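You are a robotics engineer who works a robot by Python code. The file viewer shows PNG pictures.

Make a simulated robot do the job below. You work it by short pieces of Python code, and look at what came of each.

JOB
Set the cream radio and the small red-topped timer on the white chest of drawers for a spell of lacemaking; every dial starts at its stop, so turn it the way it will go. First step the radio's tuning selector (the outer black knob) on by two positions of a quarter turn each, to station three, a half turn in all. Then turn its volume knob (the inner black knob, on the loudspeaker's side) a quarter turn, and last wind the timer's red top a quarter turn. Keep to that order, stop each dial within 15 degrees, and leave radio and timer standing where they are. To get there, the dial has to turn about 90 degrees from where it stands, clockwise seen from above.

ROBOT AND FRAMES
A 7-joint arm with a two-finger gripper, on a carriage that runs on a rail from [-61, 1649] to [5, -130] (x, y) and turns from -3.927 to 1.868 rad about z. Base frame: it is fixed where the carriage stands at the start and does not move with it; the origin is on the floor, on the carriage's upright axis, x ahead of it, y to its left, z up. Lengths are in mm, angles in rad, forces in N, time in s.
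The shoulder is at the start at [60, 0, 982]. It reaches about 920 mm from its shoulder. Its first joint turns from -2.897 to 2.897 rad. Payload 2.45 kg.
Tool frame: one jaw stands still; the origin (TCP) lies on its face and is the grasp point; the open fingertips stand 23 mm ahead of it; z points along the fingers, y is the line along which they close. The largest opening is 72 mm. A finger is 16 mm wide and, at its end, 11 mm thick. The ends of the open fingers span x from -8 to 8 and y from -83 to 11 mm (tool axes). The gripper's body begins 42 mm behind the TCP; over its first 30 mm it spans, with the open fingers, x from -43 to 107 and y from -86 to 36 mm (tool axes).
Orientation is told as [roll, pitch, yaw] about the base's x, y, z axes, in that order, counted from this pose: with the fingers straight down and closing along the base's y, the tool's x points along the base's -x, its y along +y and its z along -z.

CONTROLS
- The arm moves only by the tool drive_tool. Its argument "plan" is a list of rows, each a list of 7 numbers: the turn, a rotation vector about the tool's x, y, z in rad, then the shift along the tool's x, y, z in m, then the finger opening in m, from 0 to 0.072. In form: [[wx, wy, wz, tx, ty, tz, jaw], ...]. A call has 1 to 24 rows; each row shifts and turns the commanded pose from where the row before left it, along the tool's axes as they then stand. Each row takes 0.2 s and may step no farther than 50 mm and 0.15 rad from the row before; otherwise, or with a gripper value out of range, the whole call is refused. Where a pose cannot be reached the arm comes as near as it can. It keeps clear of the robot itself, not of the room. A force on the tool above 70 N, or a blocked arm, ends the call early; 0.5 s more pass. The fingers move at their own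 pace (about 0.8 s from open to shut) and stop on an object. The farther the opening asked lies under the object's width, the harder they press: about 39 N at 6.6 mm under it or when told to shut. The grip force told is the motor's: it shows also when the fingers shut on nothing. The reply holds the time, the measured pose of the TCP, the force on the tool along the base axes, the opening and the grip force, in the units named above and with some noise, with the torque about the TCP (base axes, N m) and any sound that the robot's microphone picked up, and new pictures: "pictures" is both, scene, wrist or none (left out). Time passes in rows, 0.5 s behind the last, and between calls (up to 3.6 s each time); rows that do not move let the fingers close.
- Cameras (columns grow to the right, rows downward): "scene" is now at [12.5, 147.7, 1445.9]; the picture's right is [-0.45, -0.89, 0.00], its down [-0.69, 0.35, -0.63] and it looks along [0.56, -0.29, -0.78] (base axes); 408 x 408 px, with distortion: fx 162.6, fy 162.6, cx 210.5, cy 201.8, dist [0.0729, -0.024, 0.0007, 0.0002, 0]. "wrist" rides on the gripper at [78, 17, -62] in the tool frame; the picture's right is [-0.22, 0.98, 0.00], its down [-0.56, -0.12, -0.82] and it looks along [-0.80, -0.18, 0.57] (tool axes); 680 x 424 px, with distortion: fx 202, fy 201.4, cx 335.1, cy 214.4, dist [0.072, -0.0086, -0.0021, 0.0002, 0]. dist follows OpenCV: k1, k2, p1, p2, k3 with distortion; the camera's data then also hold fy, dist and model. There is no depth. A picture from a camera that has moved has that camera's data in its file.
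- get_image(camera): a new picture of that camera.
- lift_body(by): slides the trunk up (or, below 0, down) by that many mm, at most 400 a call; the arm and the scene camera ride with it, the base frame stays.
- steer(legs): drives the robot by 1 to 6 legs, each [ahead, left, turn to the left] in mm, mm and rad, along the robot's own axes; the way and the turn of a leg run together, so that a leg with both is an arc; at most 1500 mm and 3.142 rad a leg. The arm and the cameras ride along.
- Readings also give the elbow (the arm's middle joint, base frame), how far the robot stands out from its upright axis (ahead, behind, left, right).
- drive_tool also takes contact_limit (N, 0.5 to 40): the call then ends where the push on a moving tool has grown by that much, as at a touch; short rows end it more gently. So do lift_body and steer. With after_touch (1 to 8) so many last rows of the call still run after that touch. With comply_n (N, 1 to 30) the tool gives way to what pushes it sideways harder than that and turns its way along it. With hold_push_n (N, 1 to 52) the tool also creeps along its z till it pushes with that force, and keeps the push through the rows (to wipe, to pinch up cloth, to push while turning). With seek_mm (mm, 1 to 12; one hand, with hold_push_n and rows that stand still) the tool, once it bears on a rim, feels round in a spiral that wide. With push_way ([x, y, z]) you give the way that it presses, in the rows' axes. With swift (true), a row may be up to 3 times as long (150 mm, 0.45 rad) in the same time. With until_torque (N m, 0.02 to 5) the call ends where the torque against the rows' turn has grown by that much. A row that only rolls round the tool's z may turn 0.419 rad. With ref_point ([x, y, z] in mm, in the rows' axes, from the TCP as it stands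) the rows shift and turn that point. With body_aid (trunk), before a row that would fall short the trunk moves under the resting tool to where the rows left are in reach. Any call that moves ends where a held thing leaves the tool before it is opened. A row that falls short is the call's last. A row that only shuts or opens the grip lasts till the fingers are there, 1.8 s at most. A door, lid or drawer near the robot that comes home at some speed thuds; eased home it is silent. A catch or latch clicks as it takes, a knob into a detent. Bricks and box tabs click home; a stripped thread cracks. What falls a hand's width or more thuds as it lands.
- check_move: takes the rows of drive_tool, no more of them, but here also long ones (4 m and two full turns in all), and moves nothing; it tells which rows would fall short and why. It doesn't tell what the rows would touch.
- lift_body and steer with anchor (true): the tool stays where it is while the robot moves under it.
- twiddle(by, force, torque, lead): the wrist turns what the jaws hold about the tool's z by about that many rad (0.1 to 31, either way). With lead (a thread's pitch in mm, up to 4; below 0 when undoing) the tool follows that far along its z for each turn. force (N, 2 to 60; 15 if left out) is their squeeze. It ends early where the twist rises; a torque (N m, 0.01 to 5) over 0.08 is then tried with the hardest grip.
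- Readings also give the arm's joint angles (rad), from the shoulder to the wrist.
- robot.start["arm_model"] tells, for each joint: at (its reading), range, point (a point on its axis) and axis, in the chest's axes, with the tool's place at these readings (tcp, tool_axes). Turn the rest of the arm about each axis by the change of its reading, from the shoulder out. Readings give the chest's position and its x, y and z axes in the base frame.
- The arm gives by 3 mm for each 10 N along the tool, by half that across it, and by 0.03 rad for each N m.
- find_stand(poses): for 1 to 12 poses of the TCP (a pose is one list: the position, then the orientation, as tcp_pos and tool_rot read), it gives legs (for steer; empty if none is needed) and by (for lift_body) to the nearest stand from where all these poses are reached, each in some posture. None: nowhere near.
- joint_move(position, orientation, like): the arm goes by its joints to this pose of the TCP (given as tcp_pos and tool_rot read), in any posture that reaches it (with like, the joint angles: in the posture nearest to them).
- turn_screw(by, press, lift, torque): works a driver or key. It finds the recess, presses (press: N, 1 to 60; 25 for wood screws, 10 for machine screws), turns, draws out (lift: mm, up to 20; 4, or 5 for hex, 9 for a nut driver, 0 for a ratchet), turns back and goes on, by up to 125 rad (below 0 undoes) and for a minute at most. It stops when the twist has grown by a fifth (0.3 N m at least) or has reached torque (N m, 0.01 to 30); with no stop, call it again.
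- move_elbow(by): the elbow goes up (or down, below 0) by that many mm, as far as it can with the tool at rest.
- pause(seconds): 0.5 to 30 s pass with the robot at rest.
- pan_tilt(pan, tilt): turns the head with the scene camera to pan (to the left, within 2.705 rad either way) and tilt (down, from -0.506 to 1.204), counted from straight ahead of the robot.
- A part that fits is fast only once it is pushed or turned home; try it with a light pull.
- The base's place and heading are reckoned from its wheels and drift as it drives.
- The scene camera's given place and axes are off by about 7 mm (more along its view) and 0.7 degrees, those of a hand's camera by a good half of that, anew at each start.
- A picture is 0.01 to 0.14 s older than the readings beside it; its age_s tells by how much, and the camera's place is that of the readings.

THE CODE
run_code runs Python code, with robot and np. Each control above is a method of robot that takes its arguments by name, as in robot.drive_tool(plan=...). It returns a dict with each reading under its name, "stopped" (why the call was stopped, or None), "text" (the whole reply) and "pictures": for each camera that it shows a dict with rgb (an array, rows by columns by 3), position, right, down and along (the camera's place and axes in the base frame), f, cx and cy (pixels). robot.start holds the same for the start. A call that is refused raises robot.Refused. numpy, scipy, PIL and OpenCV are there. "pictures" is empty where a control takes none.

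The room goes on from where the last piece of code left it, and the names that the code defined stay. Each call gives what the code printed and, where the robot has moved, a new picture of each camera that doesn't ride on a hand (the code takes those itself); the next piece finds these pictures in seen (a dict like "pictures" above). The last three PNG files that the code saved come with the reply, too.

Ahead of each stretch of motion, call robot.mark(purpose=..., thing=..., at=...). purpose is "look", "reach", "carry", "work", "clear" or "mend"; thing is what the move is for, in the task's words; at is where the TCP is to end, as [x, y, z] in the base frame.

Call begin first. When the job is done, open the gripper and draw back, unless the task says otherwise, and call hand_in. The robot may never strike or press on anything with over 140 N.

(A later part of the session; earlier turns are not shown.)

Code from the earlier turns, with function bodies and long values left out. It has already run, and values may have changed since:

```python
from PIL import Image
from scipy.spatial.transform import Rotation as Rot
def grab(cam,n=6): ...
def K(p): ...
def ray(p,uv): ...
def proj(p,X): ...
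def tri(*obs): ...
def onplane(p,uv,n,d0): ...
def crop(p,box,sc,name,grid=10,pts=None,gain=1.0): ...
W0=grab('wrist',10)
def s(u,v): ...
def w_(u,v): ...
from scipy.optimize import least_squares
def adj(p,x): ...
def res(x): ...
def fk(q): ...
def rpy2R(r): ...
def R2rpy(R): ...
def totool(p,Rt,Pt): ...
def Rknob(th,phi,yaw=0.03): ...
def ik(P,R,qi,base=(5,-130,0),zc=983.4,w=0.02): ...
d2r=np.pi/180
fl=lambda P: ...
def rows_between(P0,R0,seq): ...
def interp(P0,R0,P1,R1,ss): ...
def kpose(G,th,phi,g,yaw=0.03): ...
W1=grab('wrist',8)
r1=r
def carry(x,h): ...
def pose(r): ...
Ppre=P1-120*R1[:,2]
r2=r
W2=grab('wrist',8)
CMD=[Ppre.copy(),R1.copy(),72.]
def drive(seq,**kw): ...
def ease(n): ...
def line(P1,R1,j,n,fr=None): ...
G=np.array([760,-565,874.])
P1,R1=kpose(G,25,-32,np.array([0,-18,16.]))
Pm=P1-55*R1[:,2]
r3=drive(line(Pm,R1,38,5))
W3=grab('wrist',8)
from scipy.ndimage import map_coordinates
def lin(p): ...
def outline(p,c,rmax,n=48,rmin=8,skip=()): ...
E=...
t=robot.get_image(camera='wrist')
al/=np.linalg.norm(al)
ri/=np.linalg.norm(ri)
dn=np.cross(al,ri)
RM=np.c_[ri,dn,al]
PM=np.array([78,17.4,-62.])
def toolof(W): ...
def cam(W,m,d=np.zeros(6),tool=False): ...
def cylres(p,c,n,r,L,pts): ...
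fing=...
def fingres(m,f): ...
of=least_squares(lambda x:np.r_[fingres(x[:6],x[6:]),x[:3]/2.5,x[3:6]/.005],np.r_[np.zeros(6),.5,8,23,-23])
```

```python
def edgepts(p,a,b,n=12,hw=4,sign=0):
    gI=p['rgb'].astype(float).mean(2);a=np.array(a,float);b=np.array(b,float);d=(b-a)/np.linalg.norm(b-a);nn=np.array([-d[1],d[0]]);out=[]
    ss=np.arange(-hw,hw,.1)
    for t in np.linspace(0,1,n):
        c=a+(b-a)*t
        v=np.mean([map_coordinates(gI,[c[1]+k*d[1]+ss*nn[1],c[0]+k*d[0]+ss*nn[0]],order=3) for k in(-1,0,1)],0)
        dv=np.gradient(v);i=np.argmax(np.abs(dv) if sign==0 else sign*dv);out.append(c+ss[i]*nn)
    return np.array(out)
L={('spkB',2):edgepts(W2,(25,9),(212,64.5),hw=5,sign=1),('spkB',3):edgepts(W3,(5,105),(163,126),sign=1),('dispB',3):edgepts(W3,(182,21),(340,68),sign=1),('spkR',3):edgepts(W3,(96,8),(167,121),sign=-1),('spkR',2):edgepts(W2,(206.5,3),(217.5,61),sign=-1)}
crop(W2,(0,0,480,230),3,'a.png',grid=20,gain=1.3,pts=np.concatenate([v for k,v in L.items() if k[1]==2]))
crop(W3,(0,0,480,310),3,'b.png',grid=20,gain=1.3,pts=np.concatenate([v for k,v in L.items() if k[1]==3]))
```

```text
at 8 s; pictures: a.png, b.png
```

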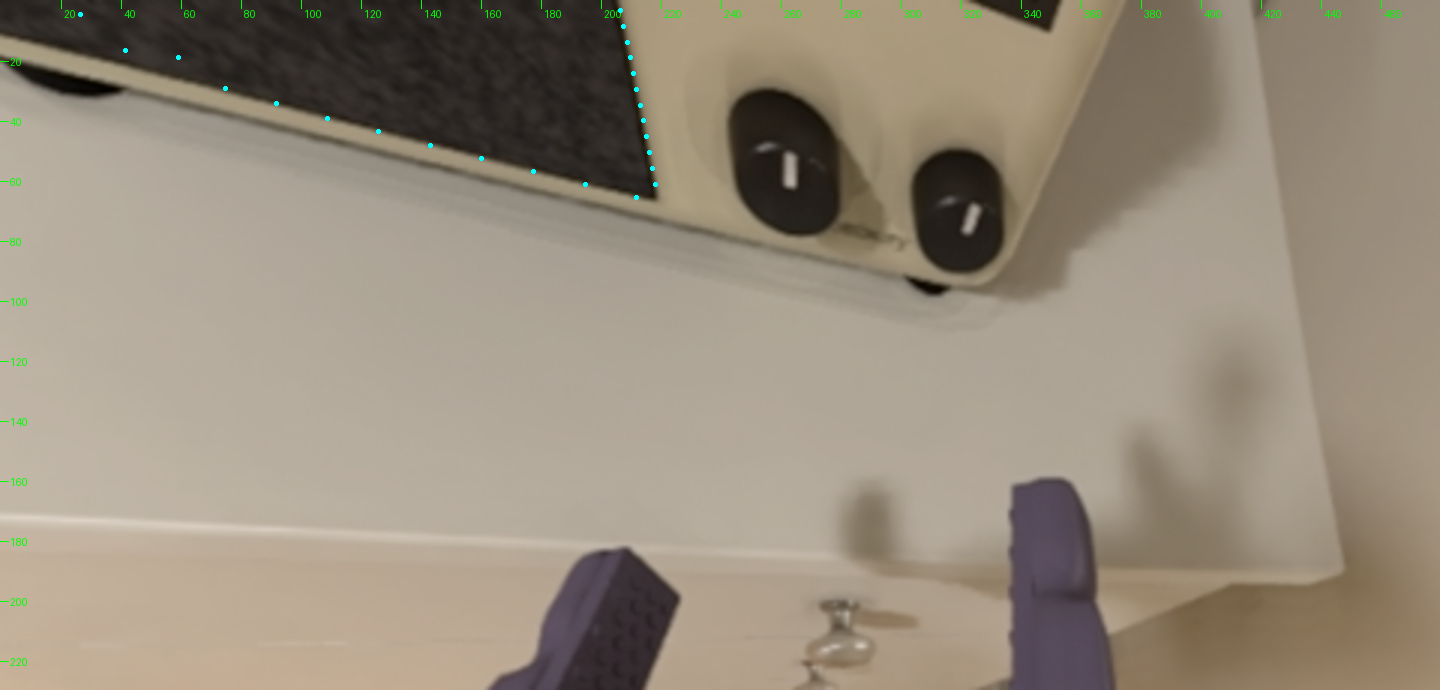

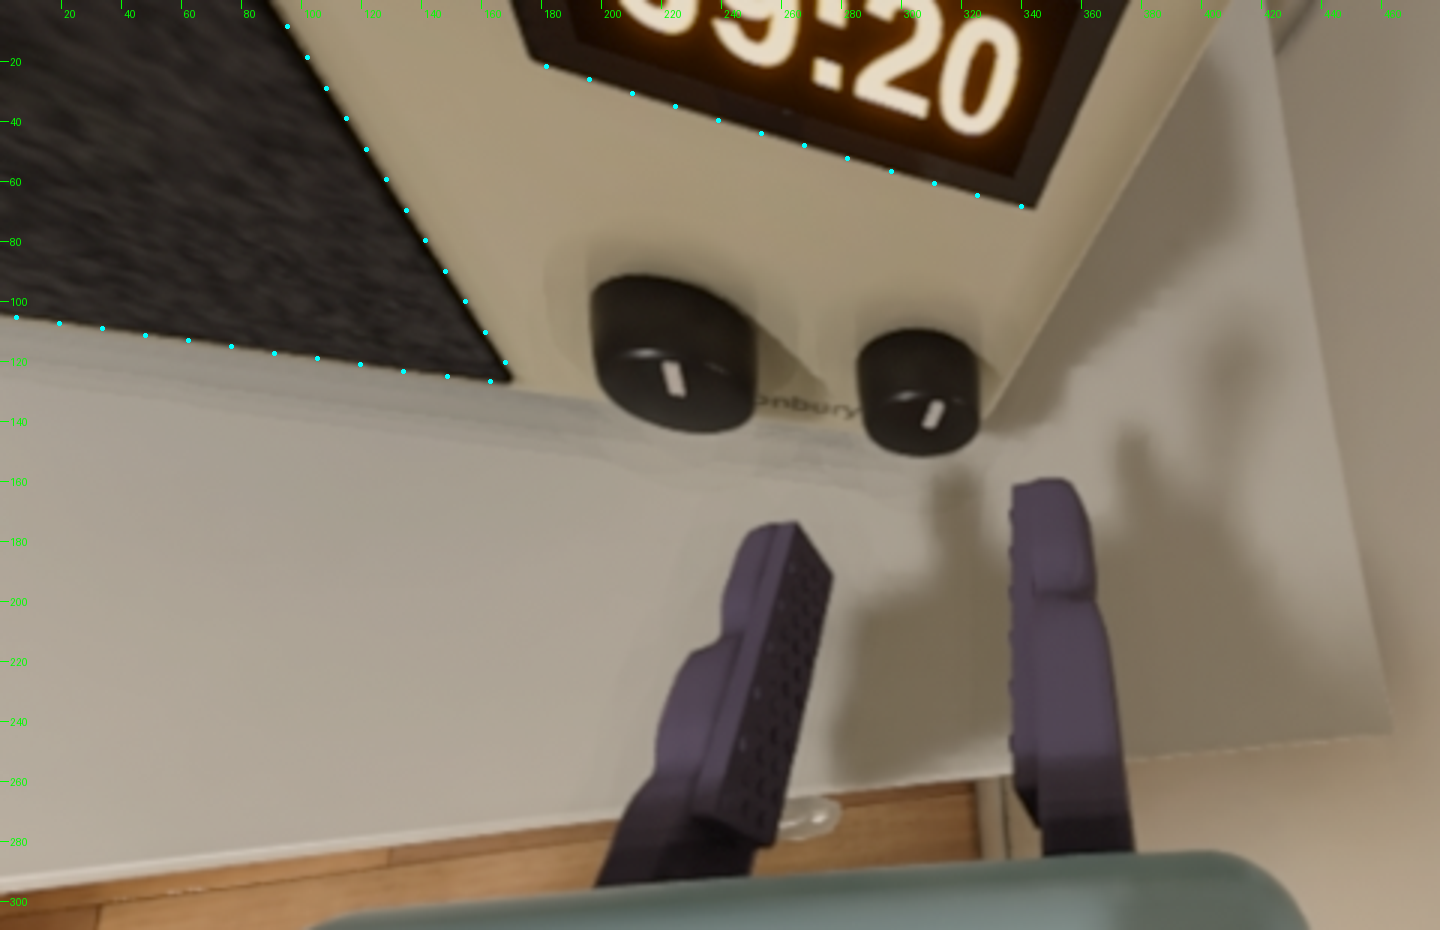

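```python
L['spkB',2]=L['spkB',2][4:]
WV={1:W1,2:W2,3:W3}
# points: name -> views
PP={'tm':{1:(435.4,273.8),2:(323.3,72.6),3:(310.6,137.7)},'vm':{1:(450.7,271.6),2:(263,56.3),3:(224.2,125.8)},
'spkBR':{1:(458.8,261.7),2:(218.7,66.1),3:(170.7,127.3)},'dispBR':{1:(436.7,286),2:(349.9,10.4),3:(344.8,69.3)},'dispBL':{1:(458.2,283.6),3:(175.8,19.5)},
'FR':{2:(447.3,189.5),3:(464,243.5)},'kR':{1:(424.5,220.5),2:(279.7,215.5),3:(267.5,272.5)}}
pn=list(PP)
def lineres(p,X,d,pts):
    out=[]
    for uv in pts:
        o_,r=ray(p,uv);nn=np.cross(X-o_,d);nn/=np.linalg.norm(nn);out.append(r@nn*230)
    return np.array(out)
def unpack(x):
    return dict(m=x[:6],f=x[6:10],d=x[10:28].reshape(3,6),yaw=x[28],ct=x[29:32],sp=x[32],r=x[33],L=x[34],X=dict(zip(pn,x[35:].reshape(-1,3))))
def res2(x):
    U=unpack(x);m=U['m'];C={k:cam(WV[k],m,U['d'][k-1]) for k in WV};X=U['X']
    n=np.array([np.cos(U['yaw']),np.sin(U['yaw']),0]);l=np.array([-n[1],n[0],0])
    r=[fingres(m,U['f']),m[:3]/2.5,m[3:]/.005,(U['d'][:,:3]/.8).ravel(),(U['d'][:,3:]/.002).ravel()]
    for (kn,k),pts in E.items(): r.append((cylres(C[k],U['ct']+(l*U['sp'] if kn=='v' else 0),n,U['r'],U['L'],pts)-.3)/.8)
    for nme,v in PP.items():
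        for k,uv in v.items(): r.append((proj(C[k],X[nme])[0]-uv)/(1.2 if nme in('kR','FR') else .5))
    for (nme,k),pts in L.items():
        P=X['dispBR'] if nme=='dispB' else X['spkBR'];r.append(lineres(C[k],P,np.array([0,0,1.]) if nme=='spkR' else l,pts)/.6)
    r.append([((X['tm']-U['ct'])@n+.3)/.5,((X['vm']-U['ct'])@n+.3)/.5,(X['dispBL']-X['dispBR'])@n/.3,(X['dispBL']-X['dispBR'])[2]/.3,(X['spkBR']-X['dispBR'])@n/2])
    return np.concatenate(r)
x0=np.r_[of.x,np.zeros(18),.08,755,-565,874,49,13,15,np.array([tri(*[(WV[k],uv) for k,uv in v.items()])[0] for v in PP.values()]).ravel()]
o2=least_squares(res2,x0,loss='soft_l1',x_scale='jac');U=unpack(o2.x)
print(o2.cost,len(o2.fun))
for k,v in U.items(): print(k,{a:b.round(1) for a,b in v.items()} if k=='X' else np.round(v,3))
sd=np.sqrt(np.diag(np.linalg.inv(o2.jac.T@o2.jac)));print(sd[28:35].round(3),sd[35:].round(1))
C2=cam(W2,U['m'],U['d'][1]);C3=cam(W3,U['m'],U['d'][2])
print('front edge',[onplane(C3,uv,[0,0,1],U['X']['FR'][2]).round(1) for uv in[(0,294),(100,282),(300,261),(400,251)]])
print('foot',[onplane(C2,uv,[0,0,1],U['X']['FR'][2]).round(1) for uv in[(311,97.7),(28,31)]])
```

```text
56.698598363426335 333
m [-1.688 -2.705  2.685 -0.004 -0.004 -0.006]
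f [  0.953   7.457  22.92  -31.568]
d [[ 0.012  0.01   0.075 -0.    -0.     0.   ]
 [-0.134 -0.648 -0.036 -0.     0.    -0.   ]
 [ 0.1    0.627 -0.039 -0.    -0.001  0.   ]]
yaw 0.039
ct [ 746.934 -561.941  878.038]
sp 46.535
r 13.024
L 13.45
X {'tm': array([ 746.5, -562.8,  884.1]), 'vm': array([ 744.5, -515.2,  884.2]), 'spkBR': array([ 758.5, -482.4,  849.2]), 'dispBR': array([ 761. , -571.1,  921.1]), 'dispBL': array([ 758.5, -505.1,  921.1]), 'FR': array([ 676.3, -766.2,  820.1]), 'kR': array([ 655.8, -544.5,  719.2])}
[0.005 1.705 1.009 2.084 0.595 0.179 0.271] [1.8 1.1 2.1 1.7 0.9 2.1 1.8 1.  2.4 2.2 1.2 1.9 2.1 1.  2.  2.  8.6 6.7
 1.6 1.9 5.6]
front edge [array([ 664.6, -411.6,  820.1]), array([ 666. , -447. ,  820.1]), array([ 668.4, -566.5,  820.1]), array([ 671.5, -672.4,  820.1])]
foot [array([ 777.9, -570.4,  820.1]), array([ 770.3, -361.5,  820.1])]
at 8 s; pictures: none, as the robot has not moved
```

```python
YAW=U['yaw'];Ft=U['ct'].copy();nrm=np.array([np.cos(YAW),np.sin(YAW),0]);lft=np.array([-nrm[1],nrm[0],0]);Fv=Ft+lft*U['sp']
P3,R3=toolof(W3);print('knob in tool now',(R3.T@(Ft-P3)).round(1),'tool-cmd',(P3-CMD[0]).round(1))
gF=np.array([-1,-16,15.5])
Pg,Rg=kpose(Ft,25,-32,gF,YAW);print(Pg,CMD[1].T@(Pg-CMD[0]))
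Pa=Pg-Rg[:,2]*18
seq=[(P,R,33) for P,R in interp(CMD[0],CMD[1],Pa,Rg,[.2,.6,1])]+[(Pg-Rg[:,2]*a,Rg,33) for a in(11,5,1.5,0)]
robot.mark(purpose='reach',thing="radio's tuning selector",at=[float(a) for a in Pg])
r4=drive(seq,contact_limit=4);print(r4['text'])
W4=grab('wrist',8)
Image.fromarray(W4['rgb']).resize((1360,848),Image.LANCZOS).save('b.png')
crop(W4,(170,100,400,260),6,'a.png',gain=1.8)
```

```text
knob in tool now [ -1.1 -21.   57.9] tool-cmd [-0.6 -1.6  1.8]
[ 733.69749974 -572.08651859  892.84041957] [ 0.25686013 -2.67816748 41.63714683]
stopped: None | err [-0.2  1.2 -1.4] [-0.23 -0.04 -0.27]
clock: 10.3
tcp_pos: [733.5, -570.9, 891.4]
tool_rot: [0.981, 0.874, -2.254]
force: [-0.5, -0.3, -0.7]
torque: [-0.01, -0.01, 0.01]
width: 33.1
grip_force: 0.2
joint angles: [0.291, 1.068, -0.119, 1.241, 2.047, 0.675, -0.012]
elbow: [369.0, -358.3, 1145.4]
joints allow a turn about the tool's z of: [4.363, -4.189]
trunk travel left (down, up): [-465.0, 125.0]
robot x, y, heading: [5.1, -120.3, -0.311]
stands out: [856.0, 782.0, 1912.0, 288.0]
chest position: [4.9, -126.4, 981.2]
chest axes: [[0.9536, -0.301, 0.0], [0.301, 0.9536, 0.0], [0.0, 0.0, 1.0]]
head pan, tilt: [-0.471, 0.887]
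at 10 s; pictures: scene, b.png, a.png
```

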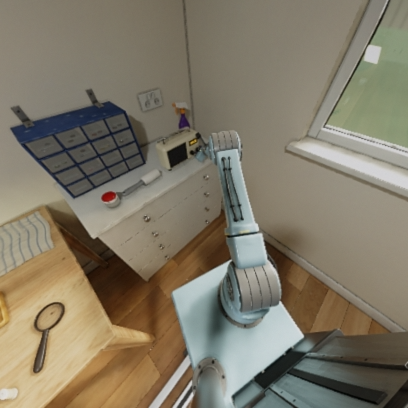

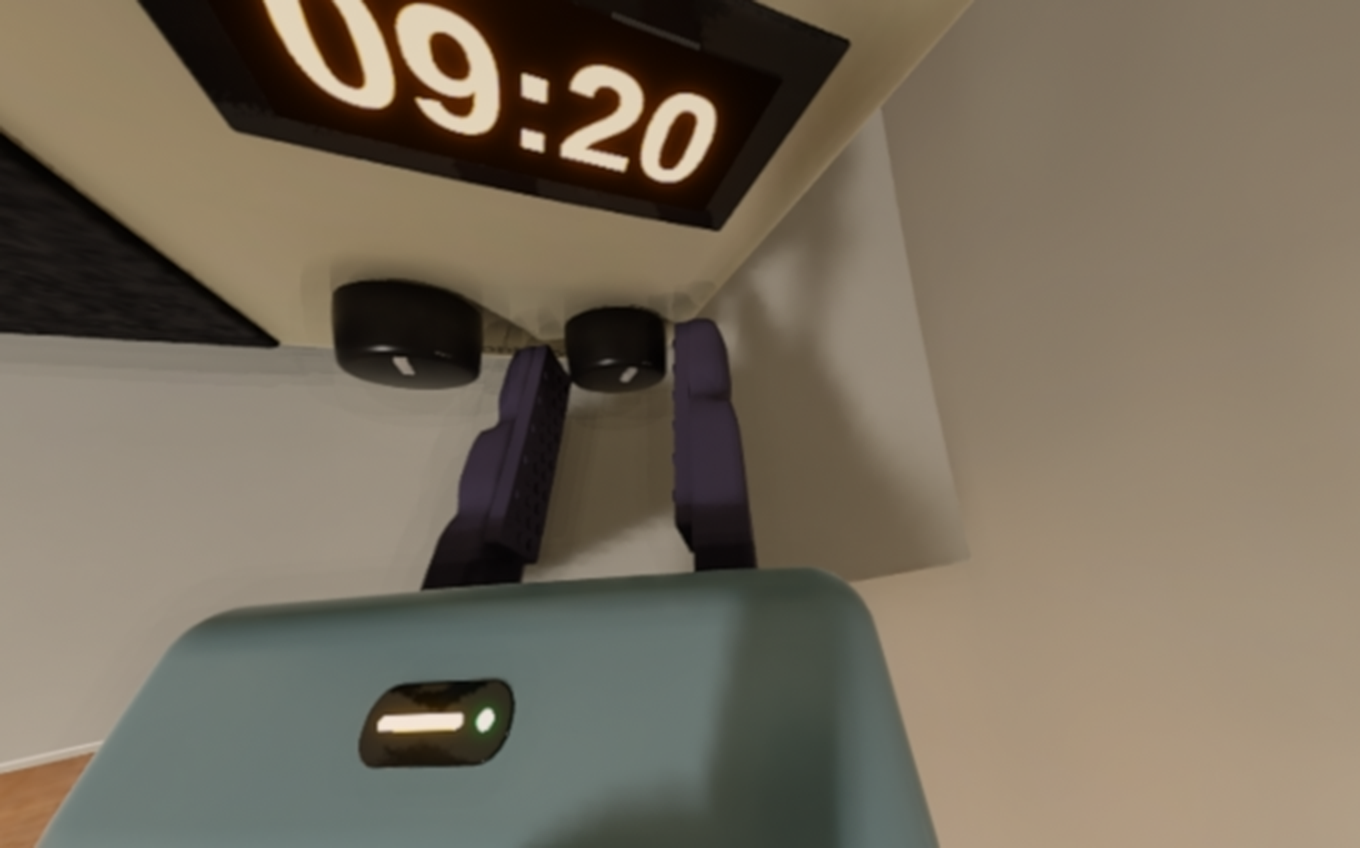

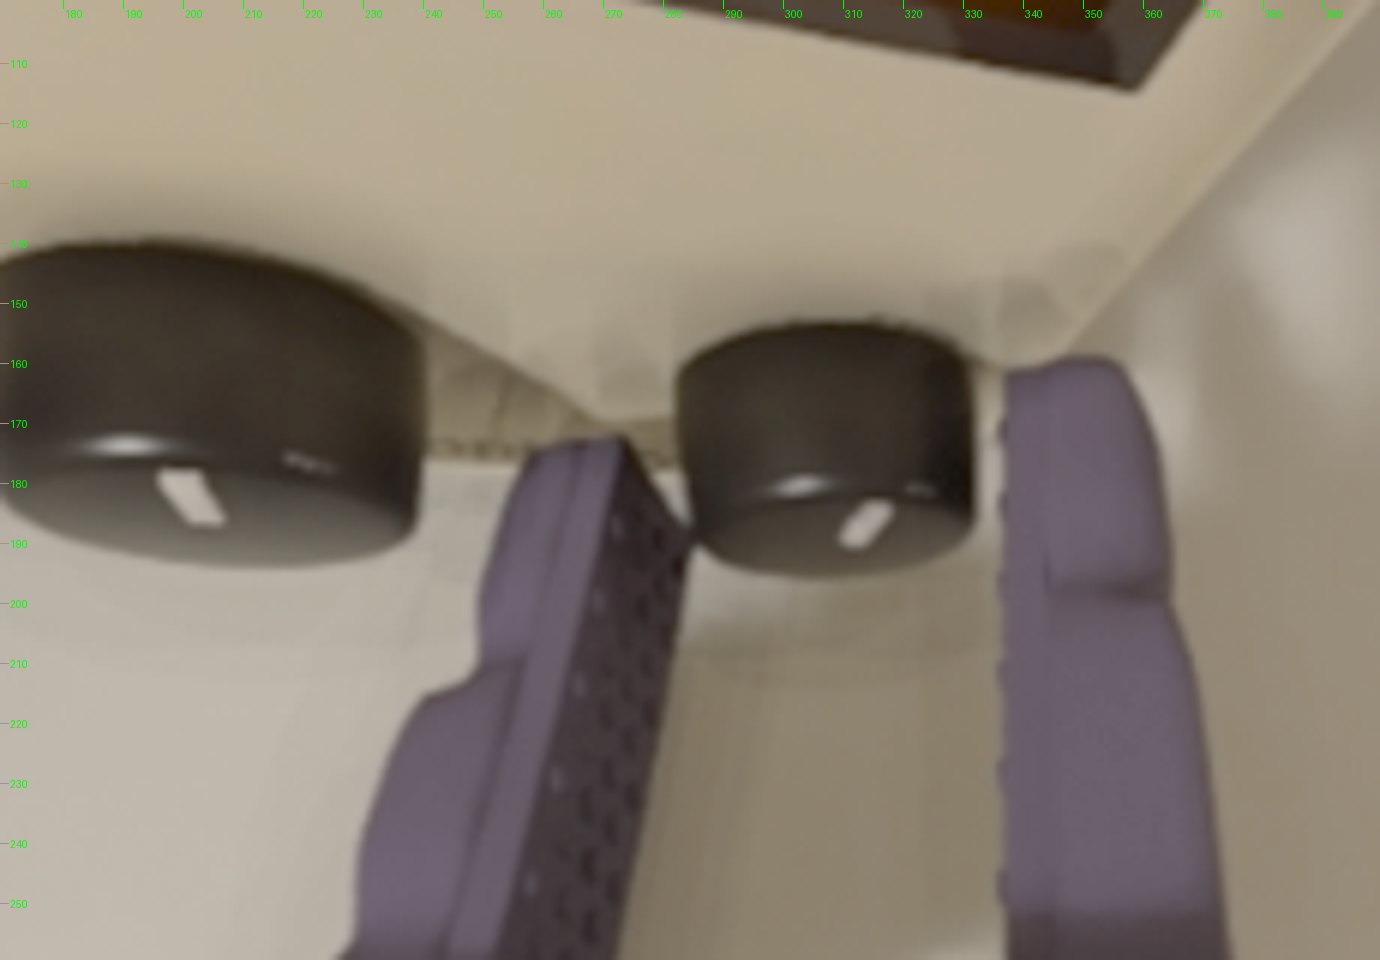

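```python
crop(W4,(90,0,450,200),4,'a.png',grid=20,gain=1.6)
e=outline(W4,(307,174),29,rmin=12);e=e[~((e[:,0]<288)&(e[:,1]>178))];E['t',4]=e
E['v',4]=outline(W4,(203,167),42,rmin=15)
L['spkB',4]=edgepts(W4,(5,166),(130,172),sign=1);L['dispB',4]=edgepts(W4,(125,66),(352,113.5),sign=1,hw=5)
WV[4]=W4
PP['tm'][4]=(313.8,186.7);PP['vm'][4]=(201.3,182.2);PP['spkBR'][4]=(139.5,173);PP['dispBR'][4]=(359.2,115);PP['dispBL'][4]=(116.5,64);PP['FR'][4]=(485,277.5)
fing+= [(33,(1,-1,0),(273.3,172.1))]
def unpack(x):
    k=10+6*len(WV)
    return dict(m=x[:6],f=x[6:10],d=x[10:k].reshape(-1,6),yaw=x[k],ct=x[k+1:k+4],sp=x[k+4],r=x[k+5],L=x[k+6],X=dict(zip(pn,x[k+7:].reshape(-1,3))))
o3=least_squares(res2,np.r_[o2.x[:28],np.zeros(6),o2.x[28:]],loss='soft_l1',x_scale='jac');U=unpack(o3.x)
print(o3.cost,len(o3.fun))
for k,v in U.items(): print(k,{a:b.round(1) for a,b in v.items()} if k=='X' else np.round(v,3))
sd=np.sqrt(np.diag(np.linalg.inv(o3.jac.T@o3.jac)));print(sd[34:41].round(3))
P4,R4=toolof(W4);P4=P4+U['d'][3,:3];print('knob in tool',(R4.T@(U['ct']-P4)).round(2),'tool-cmd',(P4-CMD[0]).round(1),(toolof(W4)[0]-CMD[0]).round(1))
crop(W4,(140,110,380,220),6,'b.png',gain=1.6,pts=np.r_[E['t',4],E['v',4]])
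```

```text
100.12657161210561 451
m [-1.680e+00 -2.692e+00  2.194e+00 -7.000e-03 -2.000e-03 -5.000e-03]
f [  0.974   7.438  22.888 -31.871]
d [[ 0.054 -0.002  0.169 -0.    -0.001  0.   ]
 [-0.239 -0.518 -0.129  0.     0.    -0.002]
 [-0.001  0.479  0.147  0.    -0.001  0.   ]
 [ 0.18   0.026 -0.188 -0.001 -0.001  0.001]]
yaw 0.035
ct [ 746.778 -562.184  878.279]
sp 46.531
r 13.099
L 13.637
X {'tm': array([ 745.5, -562.8,  885.3]), 'vm': array([ 743.5, -515.4,  885.6]), 'spkBR': array([ 757.7, -482.8,  850.8]), 'dispBR': array([ 761. , -571.3,  921.2]), 'dispBL': array([ 758.9, -505.5,  921.2]), 'FR': array([ 676.5, -769.9,  818.1]), 'kR': array([ 656. , -544.4,  719.6])}
[0.004 1.148 0.694 1.636 0.439 0.135 0.201]
knob in tool [ -0.69 -15.9   15.02] tool-cmd [ 0.1 -0.3 -0.2] [-0.1 -0.3  0. ]
at 10 s; pictures: a.png, b.png
```

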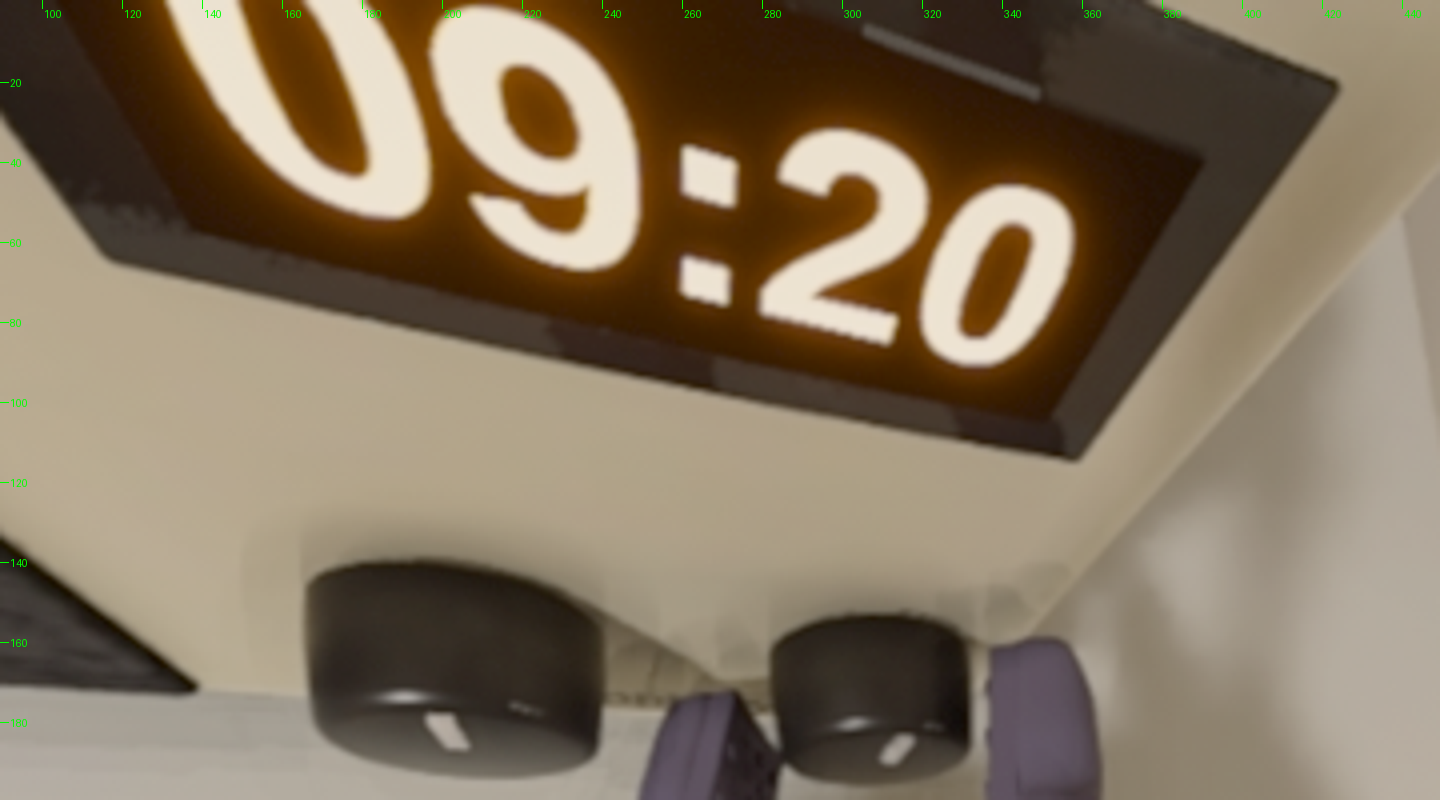

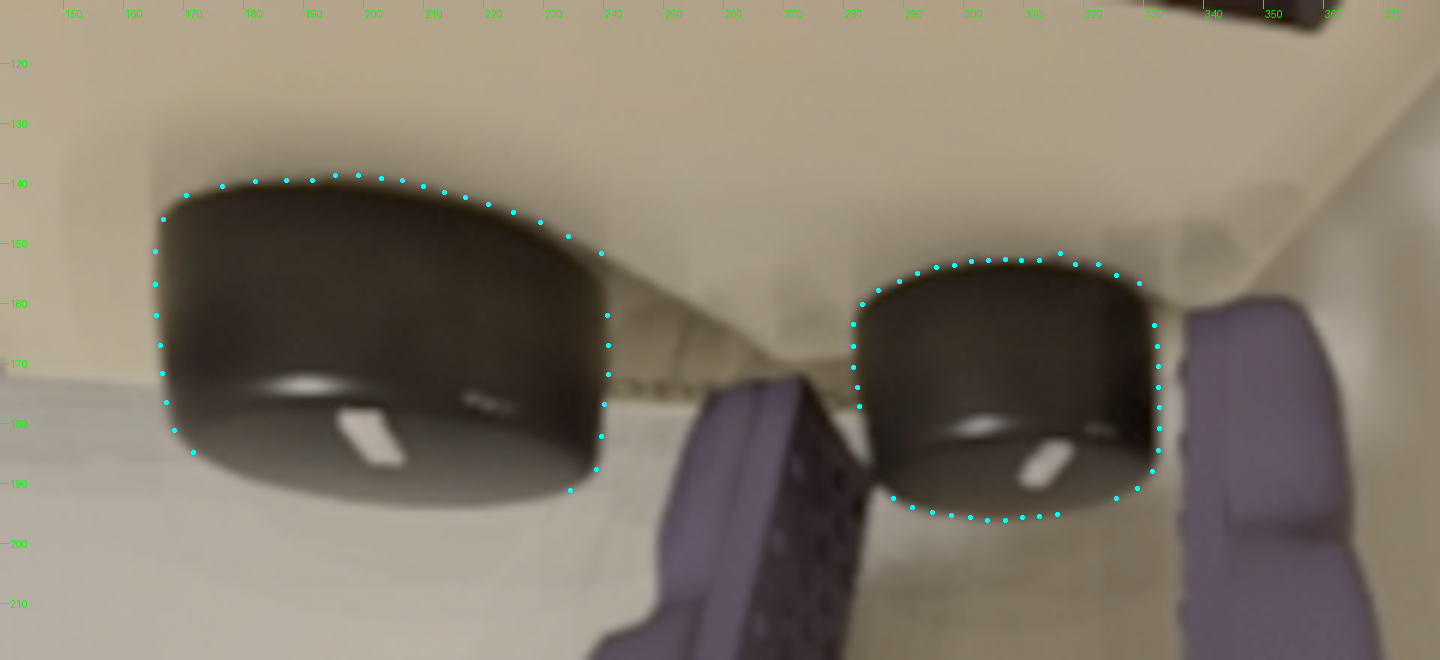

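```python
YAW=U['yaw'];Ft=U['ct'].copy();nrm=np.array([np.cos(YAW),np.sin(YAW),0]);lft=np.array([-nrm[1],nrm[0],0]);Fv=Ft+lft*U['sp']
gG=np.array([-0.7,-12.5,15.0])
Pg,Rg=kpose(Ft,25,-32,gG,YAW);print(CMD[1].T@(Pg-CMD[0]))
robot.mark(purpose='reach',thing="radio's tuning selector",at=[float(a) for a in Pg])
seq=[(P,R,j) for (P,R),j in zip(interp(CMD[0],CMD[1],Pg,Rg,[.7,1,1,1]),[29,21.5,21.5,21.5])]
r5=drive(seq);print(r5['text'])
W5=grab('wrist',6)
crop(W5,(170,100,400,260),6,'a.png',gain=1.8)
```

```text
[-0.28270649 -3.22229939  0.27498875]
stopped: None | err [-0.7  1.4 -0.5] [-0.05  0.09  0.08]
clock: 11.5
tcp_pos: [733.0, -568.1, 890.3]
tool_rot: [0.975, 0.875, -2.257]
force: [2.3, 1.7, 0.8]
mean force: [0.99, 2.2, 0.21]
torque: [0.02, -0.01, 0.05]
width: 26.5
grip_force: 22.9
joint angles: [0.29, 1.068, -0.117, 1.248, 2.051, 0.677, -0.016]
elbow: [366.1, -359.0, 1143.5]
joints allow a turn about the tool's z of: [4.363, -4.189]
trunk travel left (down, up): [-465.0, 125.0]
robot x, y, heading: [5.1, -120.3, -0.311]
stands out: [855.0, 782.0, 1912.0, 285.0]
chest position: [5.0, -126.3, 981.2]
chest axes: [[0.9536, -0.301, -0.0001], [0.301, 0.9536, -0.0002], [0.0001, 0.0001, 1.0]]
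head pan, tilt: [-0.471, 0.887]
at 12 s; pictures: scene, a.png
```

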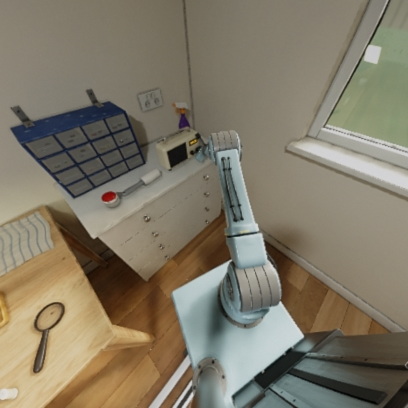

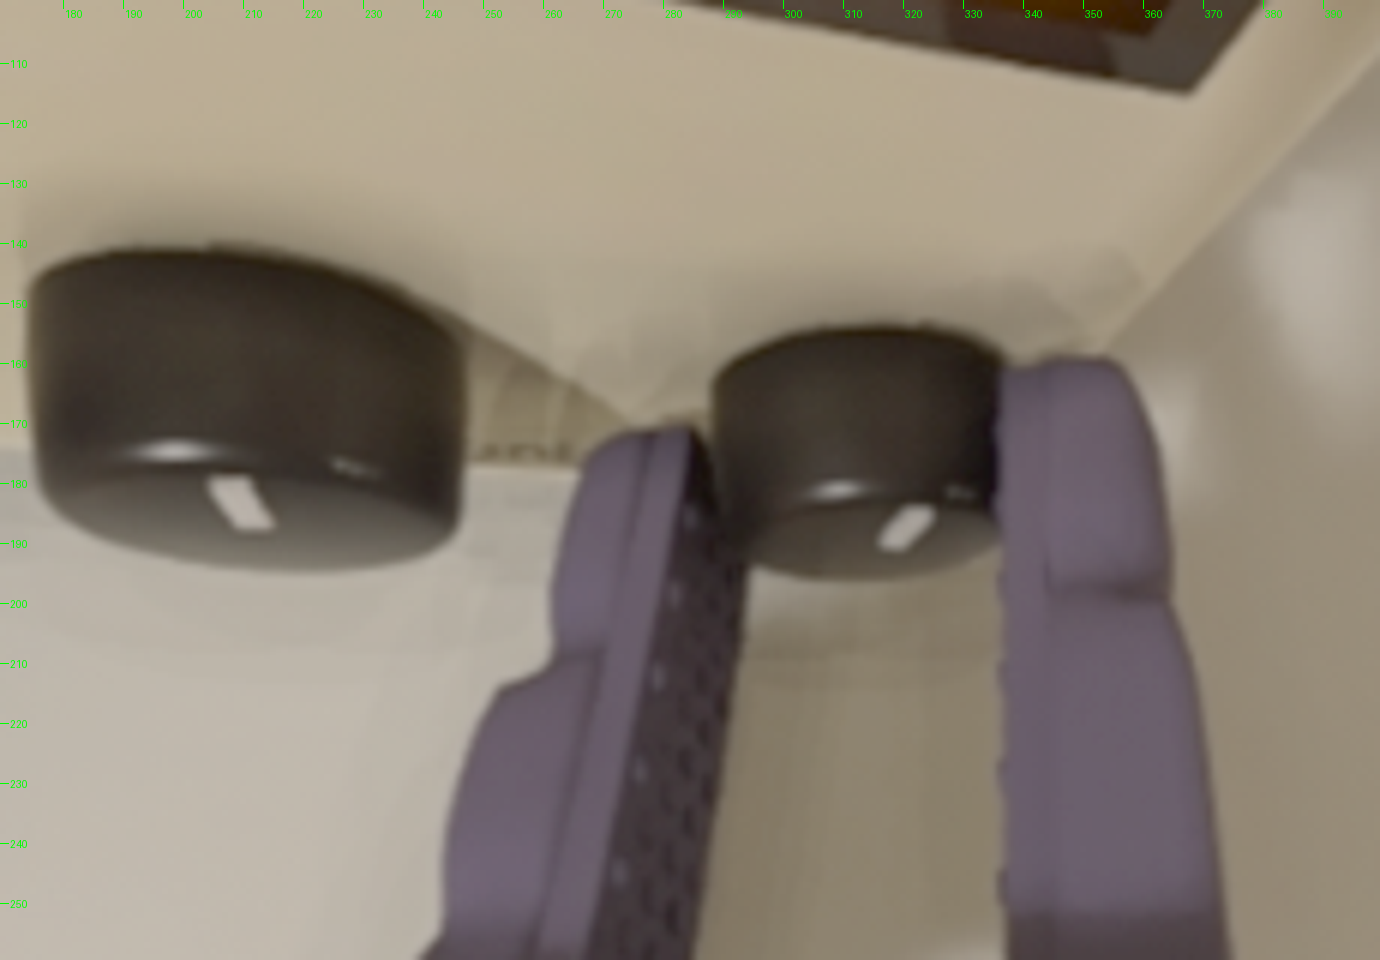

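```python
gG=np.array([-1.4,-13.2,15.6])
Ft=CMD[0]+CMD[1]@(gG+[0,-.3,0]);print(Ft)
def stroke(F,a,b,j,n,gg=None,th=25):
    t=np.arange(1,n+1)/n;e=.5*t+.5*(t*t*(3-2*t))
    return [(*kpose(F,th,a+(b-a)*x,gG if gg is None else gg,YAW),j) for x in e]
seq=stroke(Ft,-32,58,21.5,18)
print(robot.check_move(plan=rows_between(CMD[0],CMD[1],seq))['text'])
robot.mark(purpose='work',thing="radio's tuning selector",at=[float(a) for a in seq[-1][0]])
r6=drive(seq,until_torque=0.2);print(r6['text'])
W6=grab('wrist',6)
Image.fromarray(W6['rgb']).resize((1360,848),Image.LANCZOS).save('b.png')
crop(W6,(170,100,400,260),6,'a.png',gain=1.8)
```

```text
[ 747.01216796 -561.79794773  876.99602954]
every row is in reach
stopped: None | err [-0.6 -1.3  0.2] [ 0.18  0.14 -0.15]
clock: 15.7
tcp_pos: [733.3, -577.2, 870.2]
tool_rot: [-1.312, 0.497, 2.106]
force: [-1.7, -1.5, 0.6]
torque: [0.0, 0.07, -0.04]
width: 26.5
grip_force: 23.0
joint angles: [0.456, 1.396, -0.059, 0.62, 1.189, 1.36, 1.857]
elbow: [352.0, -427.8, 1015.9]
joints allow a turn about the tool's z of: [1.047, -5.061]
trunk travel left (down, up): [-465.0, 125.0]
robot x, y, heading: [5.1, -120.3, -0.311]
stands out: [854.0, 782.0, 1912.0, 387.0]
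chest position: [4.9, -126.5, 981.2]
chest axes: [[0.9536, -0.3011, -0.0001], [0.3011, 0.9536, 0.0002], [0.0, -0.0002, 1.0]]
head pan, tilt: [-0.471, 0.887]
heard: click
at 16 s; pictures: scene, b.png, a.png
```

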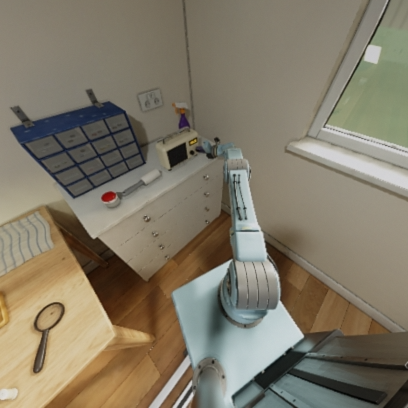

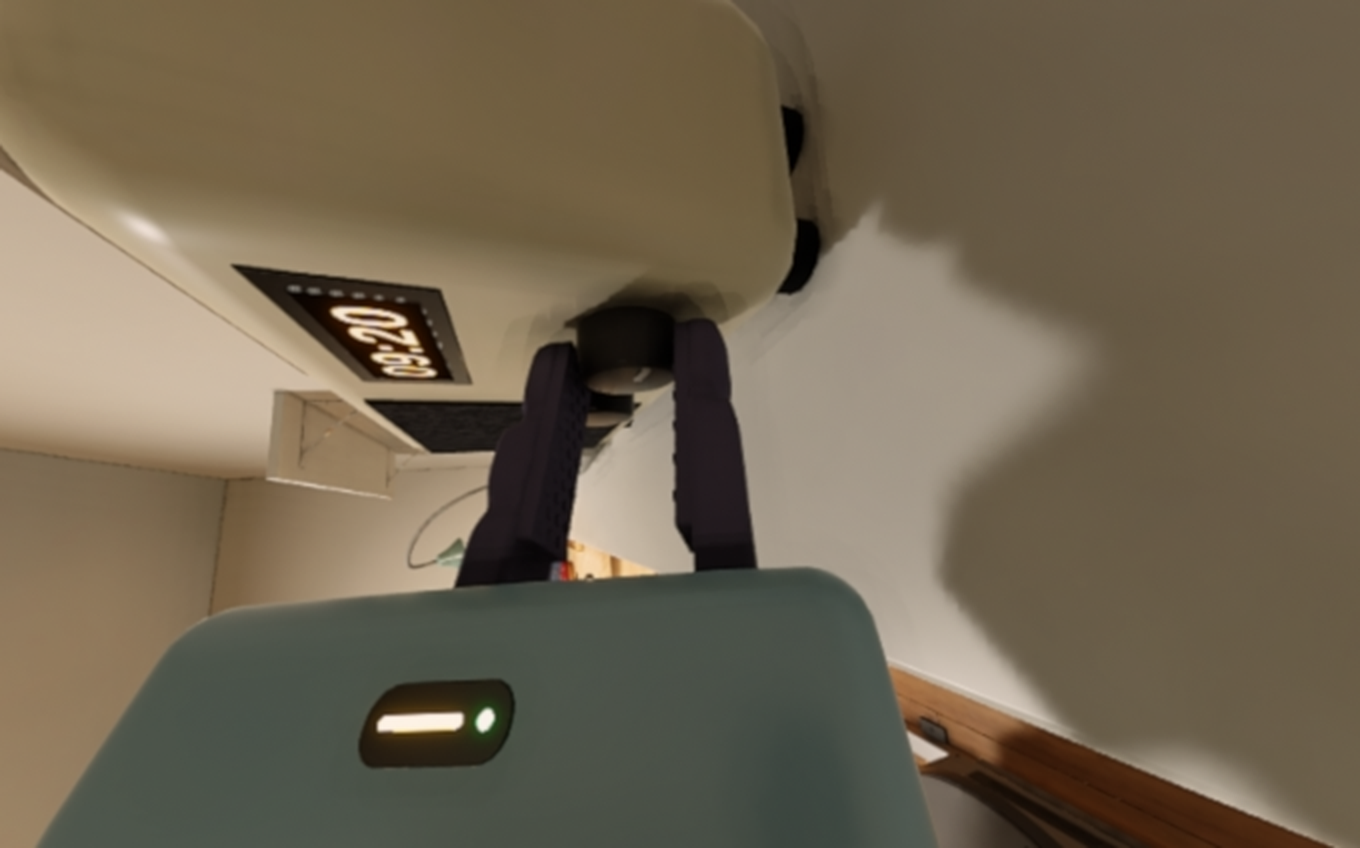

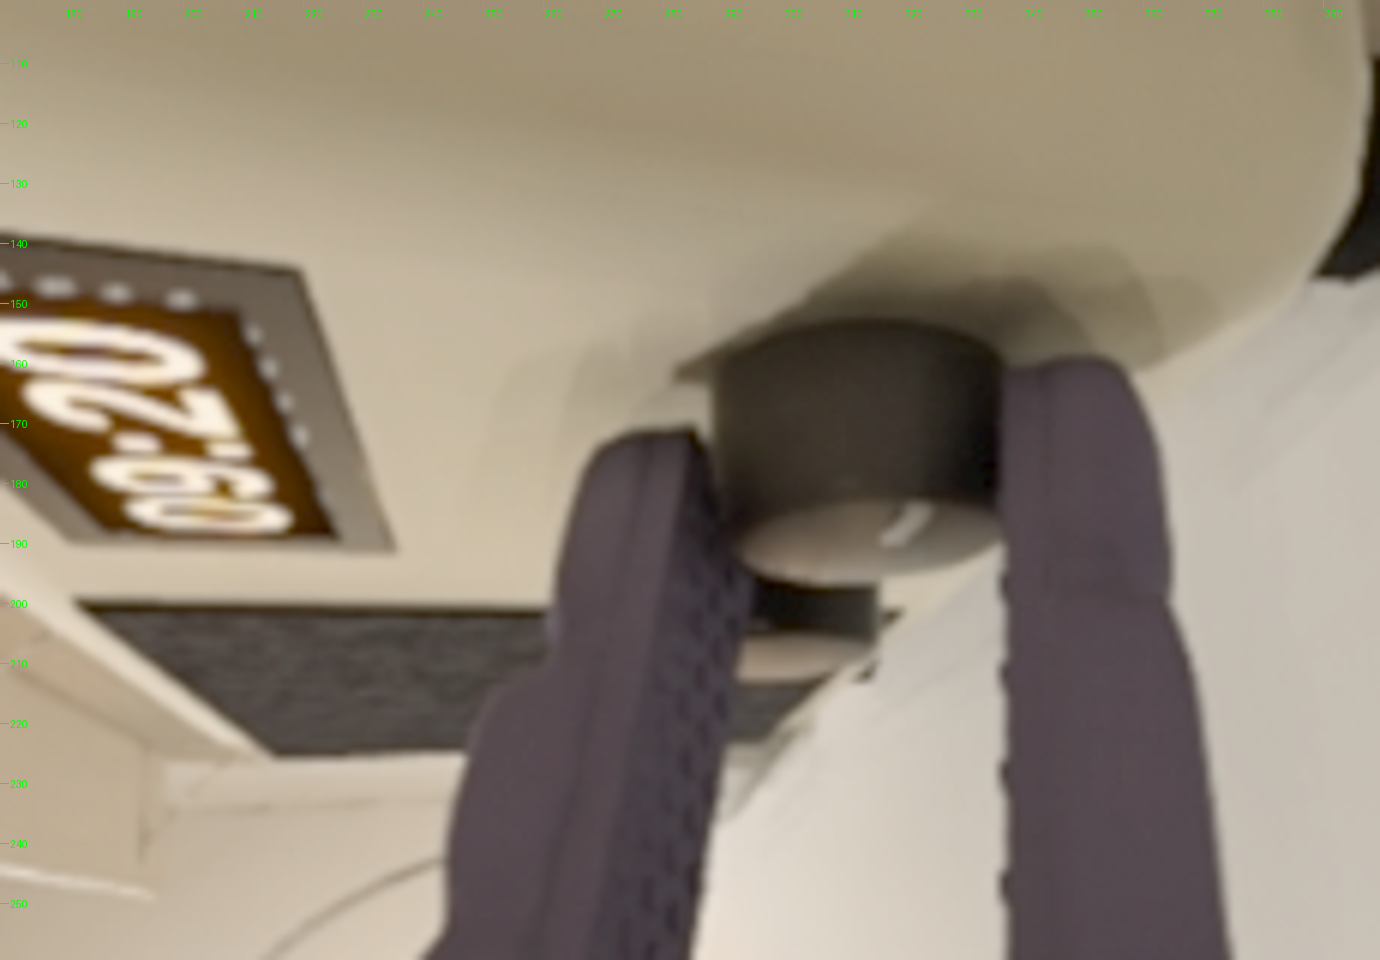

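```python
gO=gG+[0,-3.2,0]
robot.mark(purpose='reach',thing="radio's tuning selector",at=[float(a) for a in kpose(Ft,25,-32,gG,YAW)[0]])
seq=[(CMD[0],CMD[1],33),(*kpose(Ft,25,58,gO,YAW),33)]+stroke(Ft,58,-32,33,14,gO)
r7=drive(seq);print(r7['text'])
W7=grab('wrist',6)
crop(W7,(170,100,400,260),6,'a.png',gain=1.8)
crop(W4,(170,100,400,260),6,'b.png',gain=1.8)
```

```text
stopped: None | err [0.5 0.8 1.4] [-0.09  0.13  0.31]
clock: 19.5
tcp_pos: [734.3, -571.2, 893.8]
tool_rot: [0.975, 0.874, -2.253]
force: [1.3, -0.3, 0.0]
torque: [0.0, 0.0, 0.01]
width: 33.5
grip_force: 0.1
joint angles: [0.325, 1.066, -0.054, 1.23, 2.026, 0.635, -0.017]
elbow: [360.0, -366.8, 1144.0]
joints allow a turn about the tool's z of: [4.363, -4.189]
trunk travel left (down, up): [-465.0, 125.0]
robot x, y, heading: [5.1, -120.3, -0.311]
stands out: [857.0, 782.0, 1912.0, 288.0]
chest position: [4.9, -126.4, 980.7]
chest axes: [[0.9536, -0.301, 0.0], [0.301, 0.9536, 0.0], [0.0, 0.0, 1.0]]
head pan, tilt: [-0.471, 0.887]
at 20 s; pictures: scene, a.png, b.png
```

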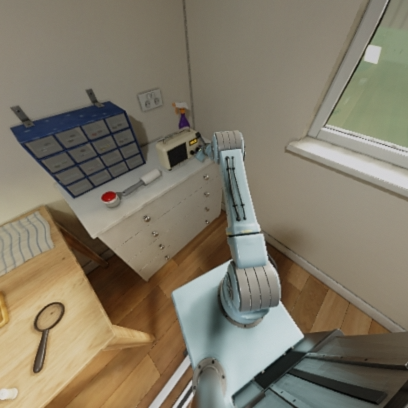

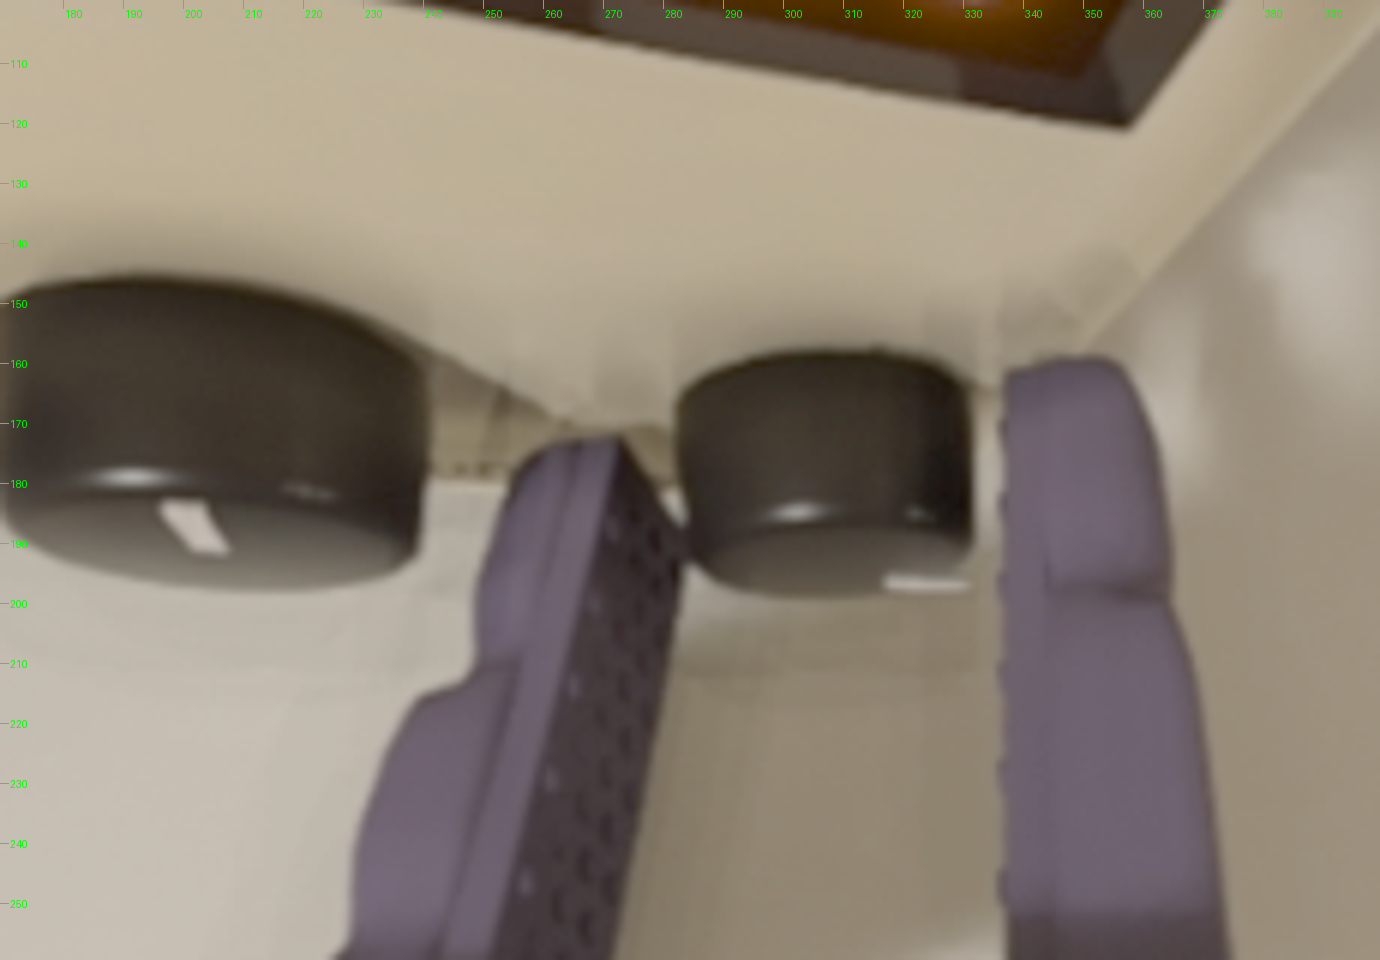

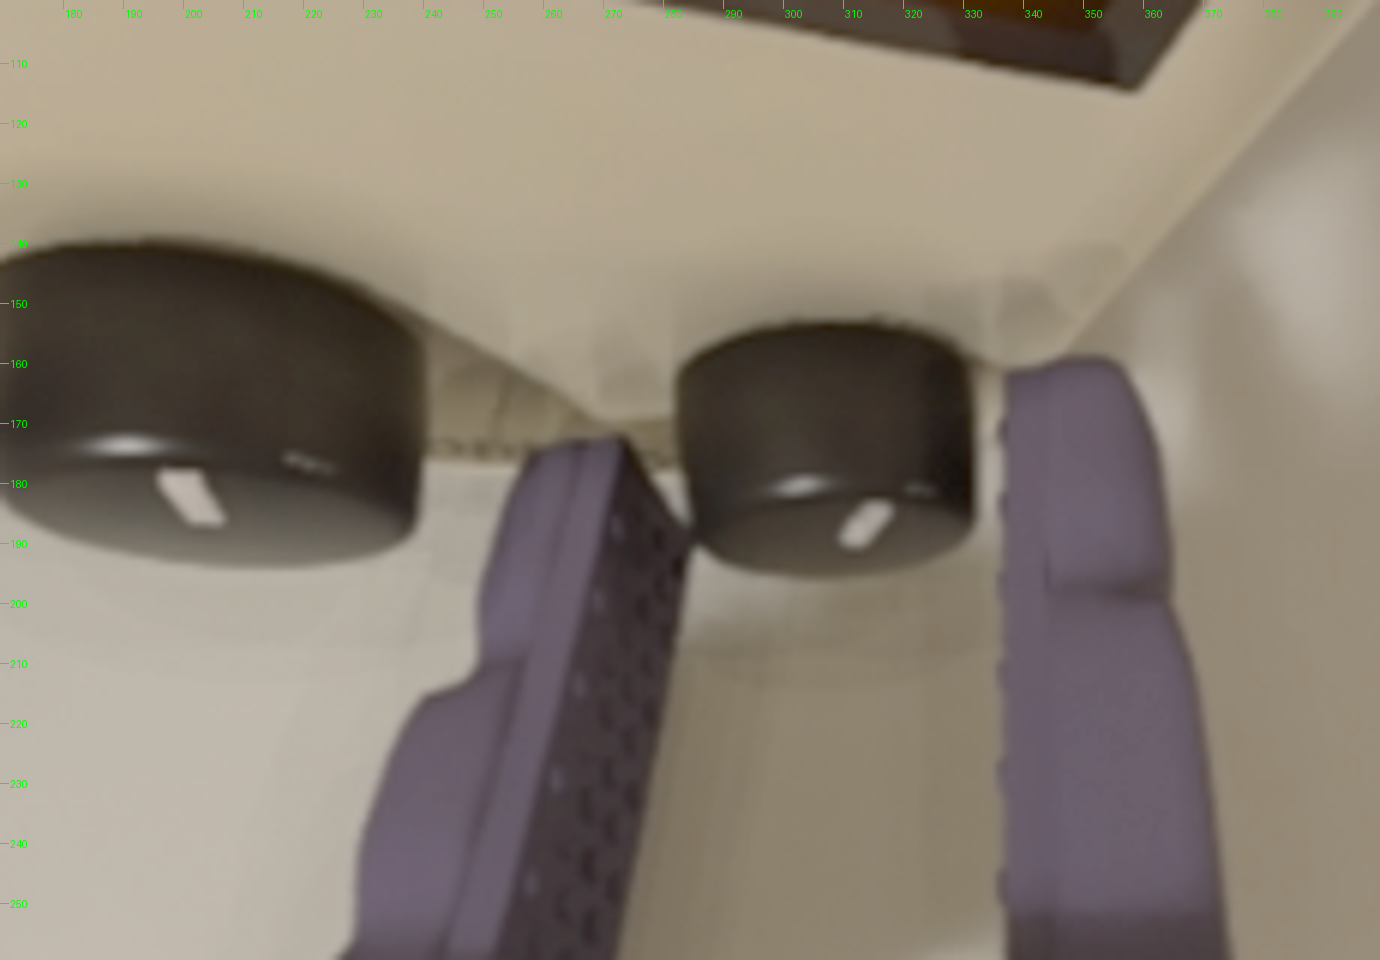

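```python
M=U['m'].copy()
def radiofit(W,pts,extra=None):
    # radio shift and turn from point features
    C=cam(W,M);X=U['X']
    def f(x):
        Rz=Rot.from_euler('z',x[3]).as_matrix()
        return np.r_[np.concatenate([proj(C,U['ct']+Rz@(X[k]-U['ct'])+x[:3])[0]-uv for k,uv in pts.items()]),x[3]/.02,x[:3]/5]
    o=least_squares(f,np.zeros(4));return o.x,o.fun
crop(W7,(90,0,450,200),4,'a.png',grid=20,gain=1.6)
x,f_=radiofit(W7,{'vm':(202,187.2),'dispBR':(358.3,121.3)});print(x.round(3),f_.round(1))
x4,f_=radiofit(W4,{'vm':(201.3,182.2),'dispBR':(359.2,115)});print(x4.round(3),f_.round(1))
for W,xx in((W4,x4),(W7,x)):
    P,R=toolof(W);print(P.round(1),(R.T@(U['ct']+xx[:3]-P)).round(2))
print(CMD[0],toolof(W5)[0],toolof(W6)[0])
```

```text
[-0.524  0.76   0.283  0.005] [-0.  -0.1  0.   0.1  0.3 -0.1  0.2  0.1]
[-0.119  0.079  0.309  0.003] [-0.  -0.1  0.   0.   0.2 -0.   0.   0.1]
[ 733.6 -572.4  892.9] [ -0.52 -15.93  15.01]
[ 735.  -571.7  894. ] [ -2.11 -16.49  13.84]
[ 733.81305079 -572.00591833  892.35378466] [ 733.01311047 -569.10965852  890.50837897] [ 733.92850034 -575.84129653  871.49640777]
at 20 s; pictures: a.png
```

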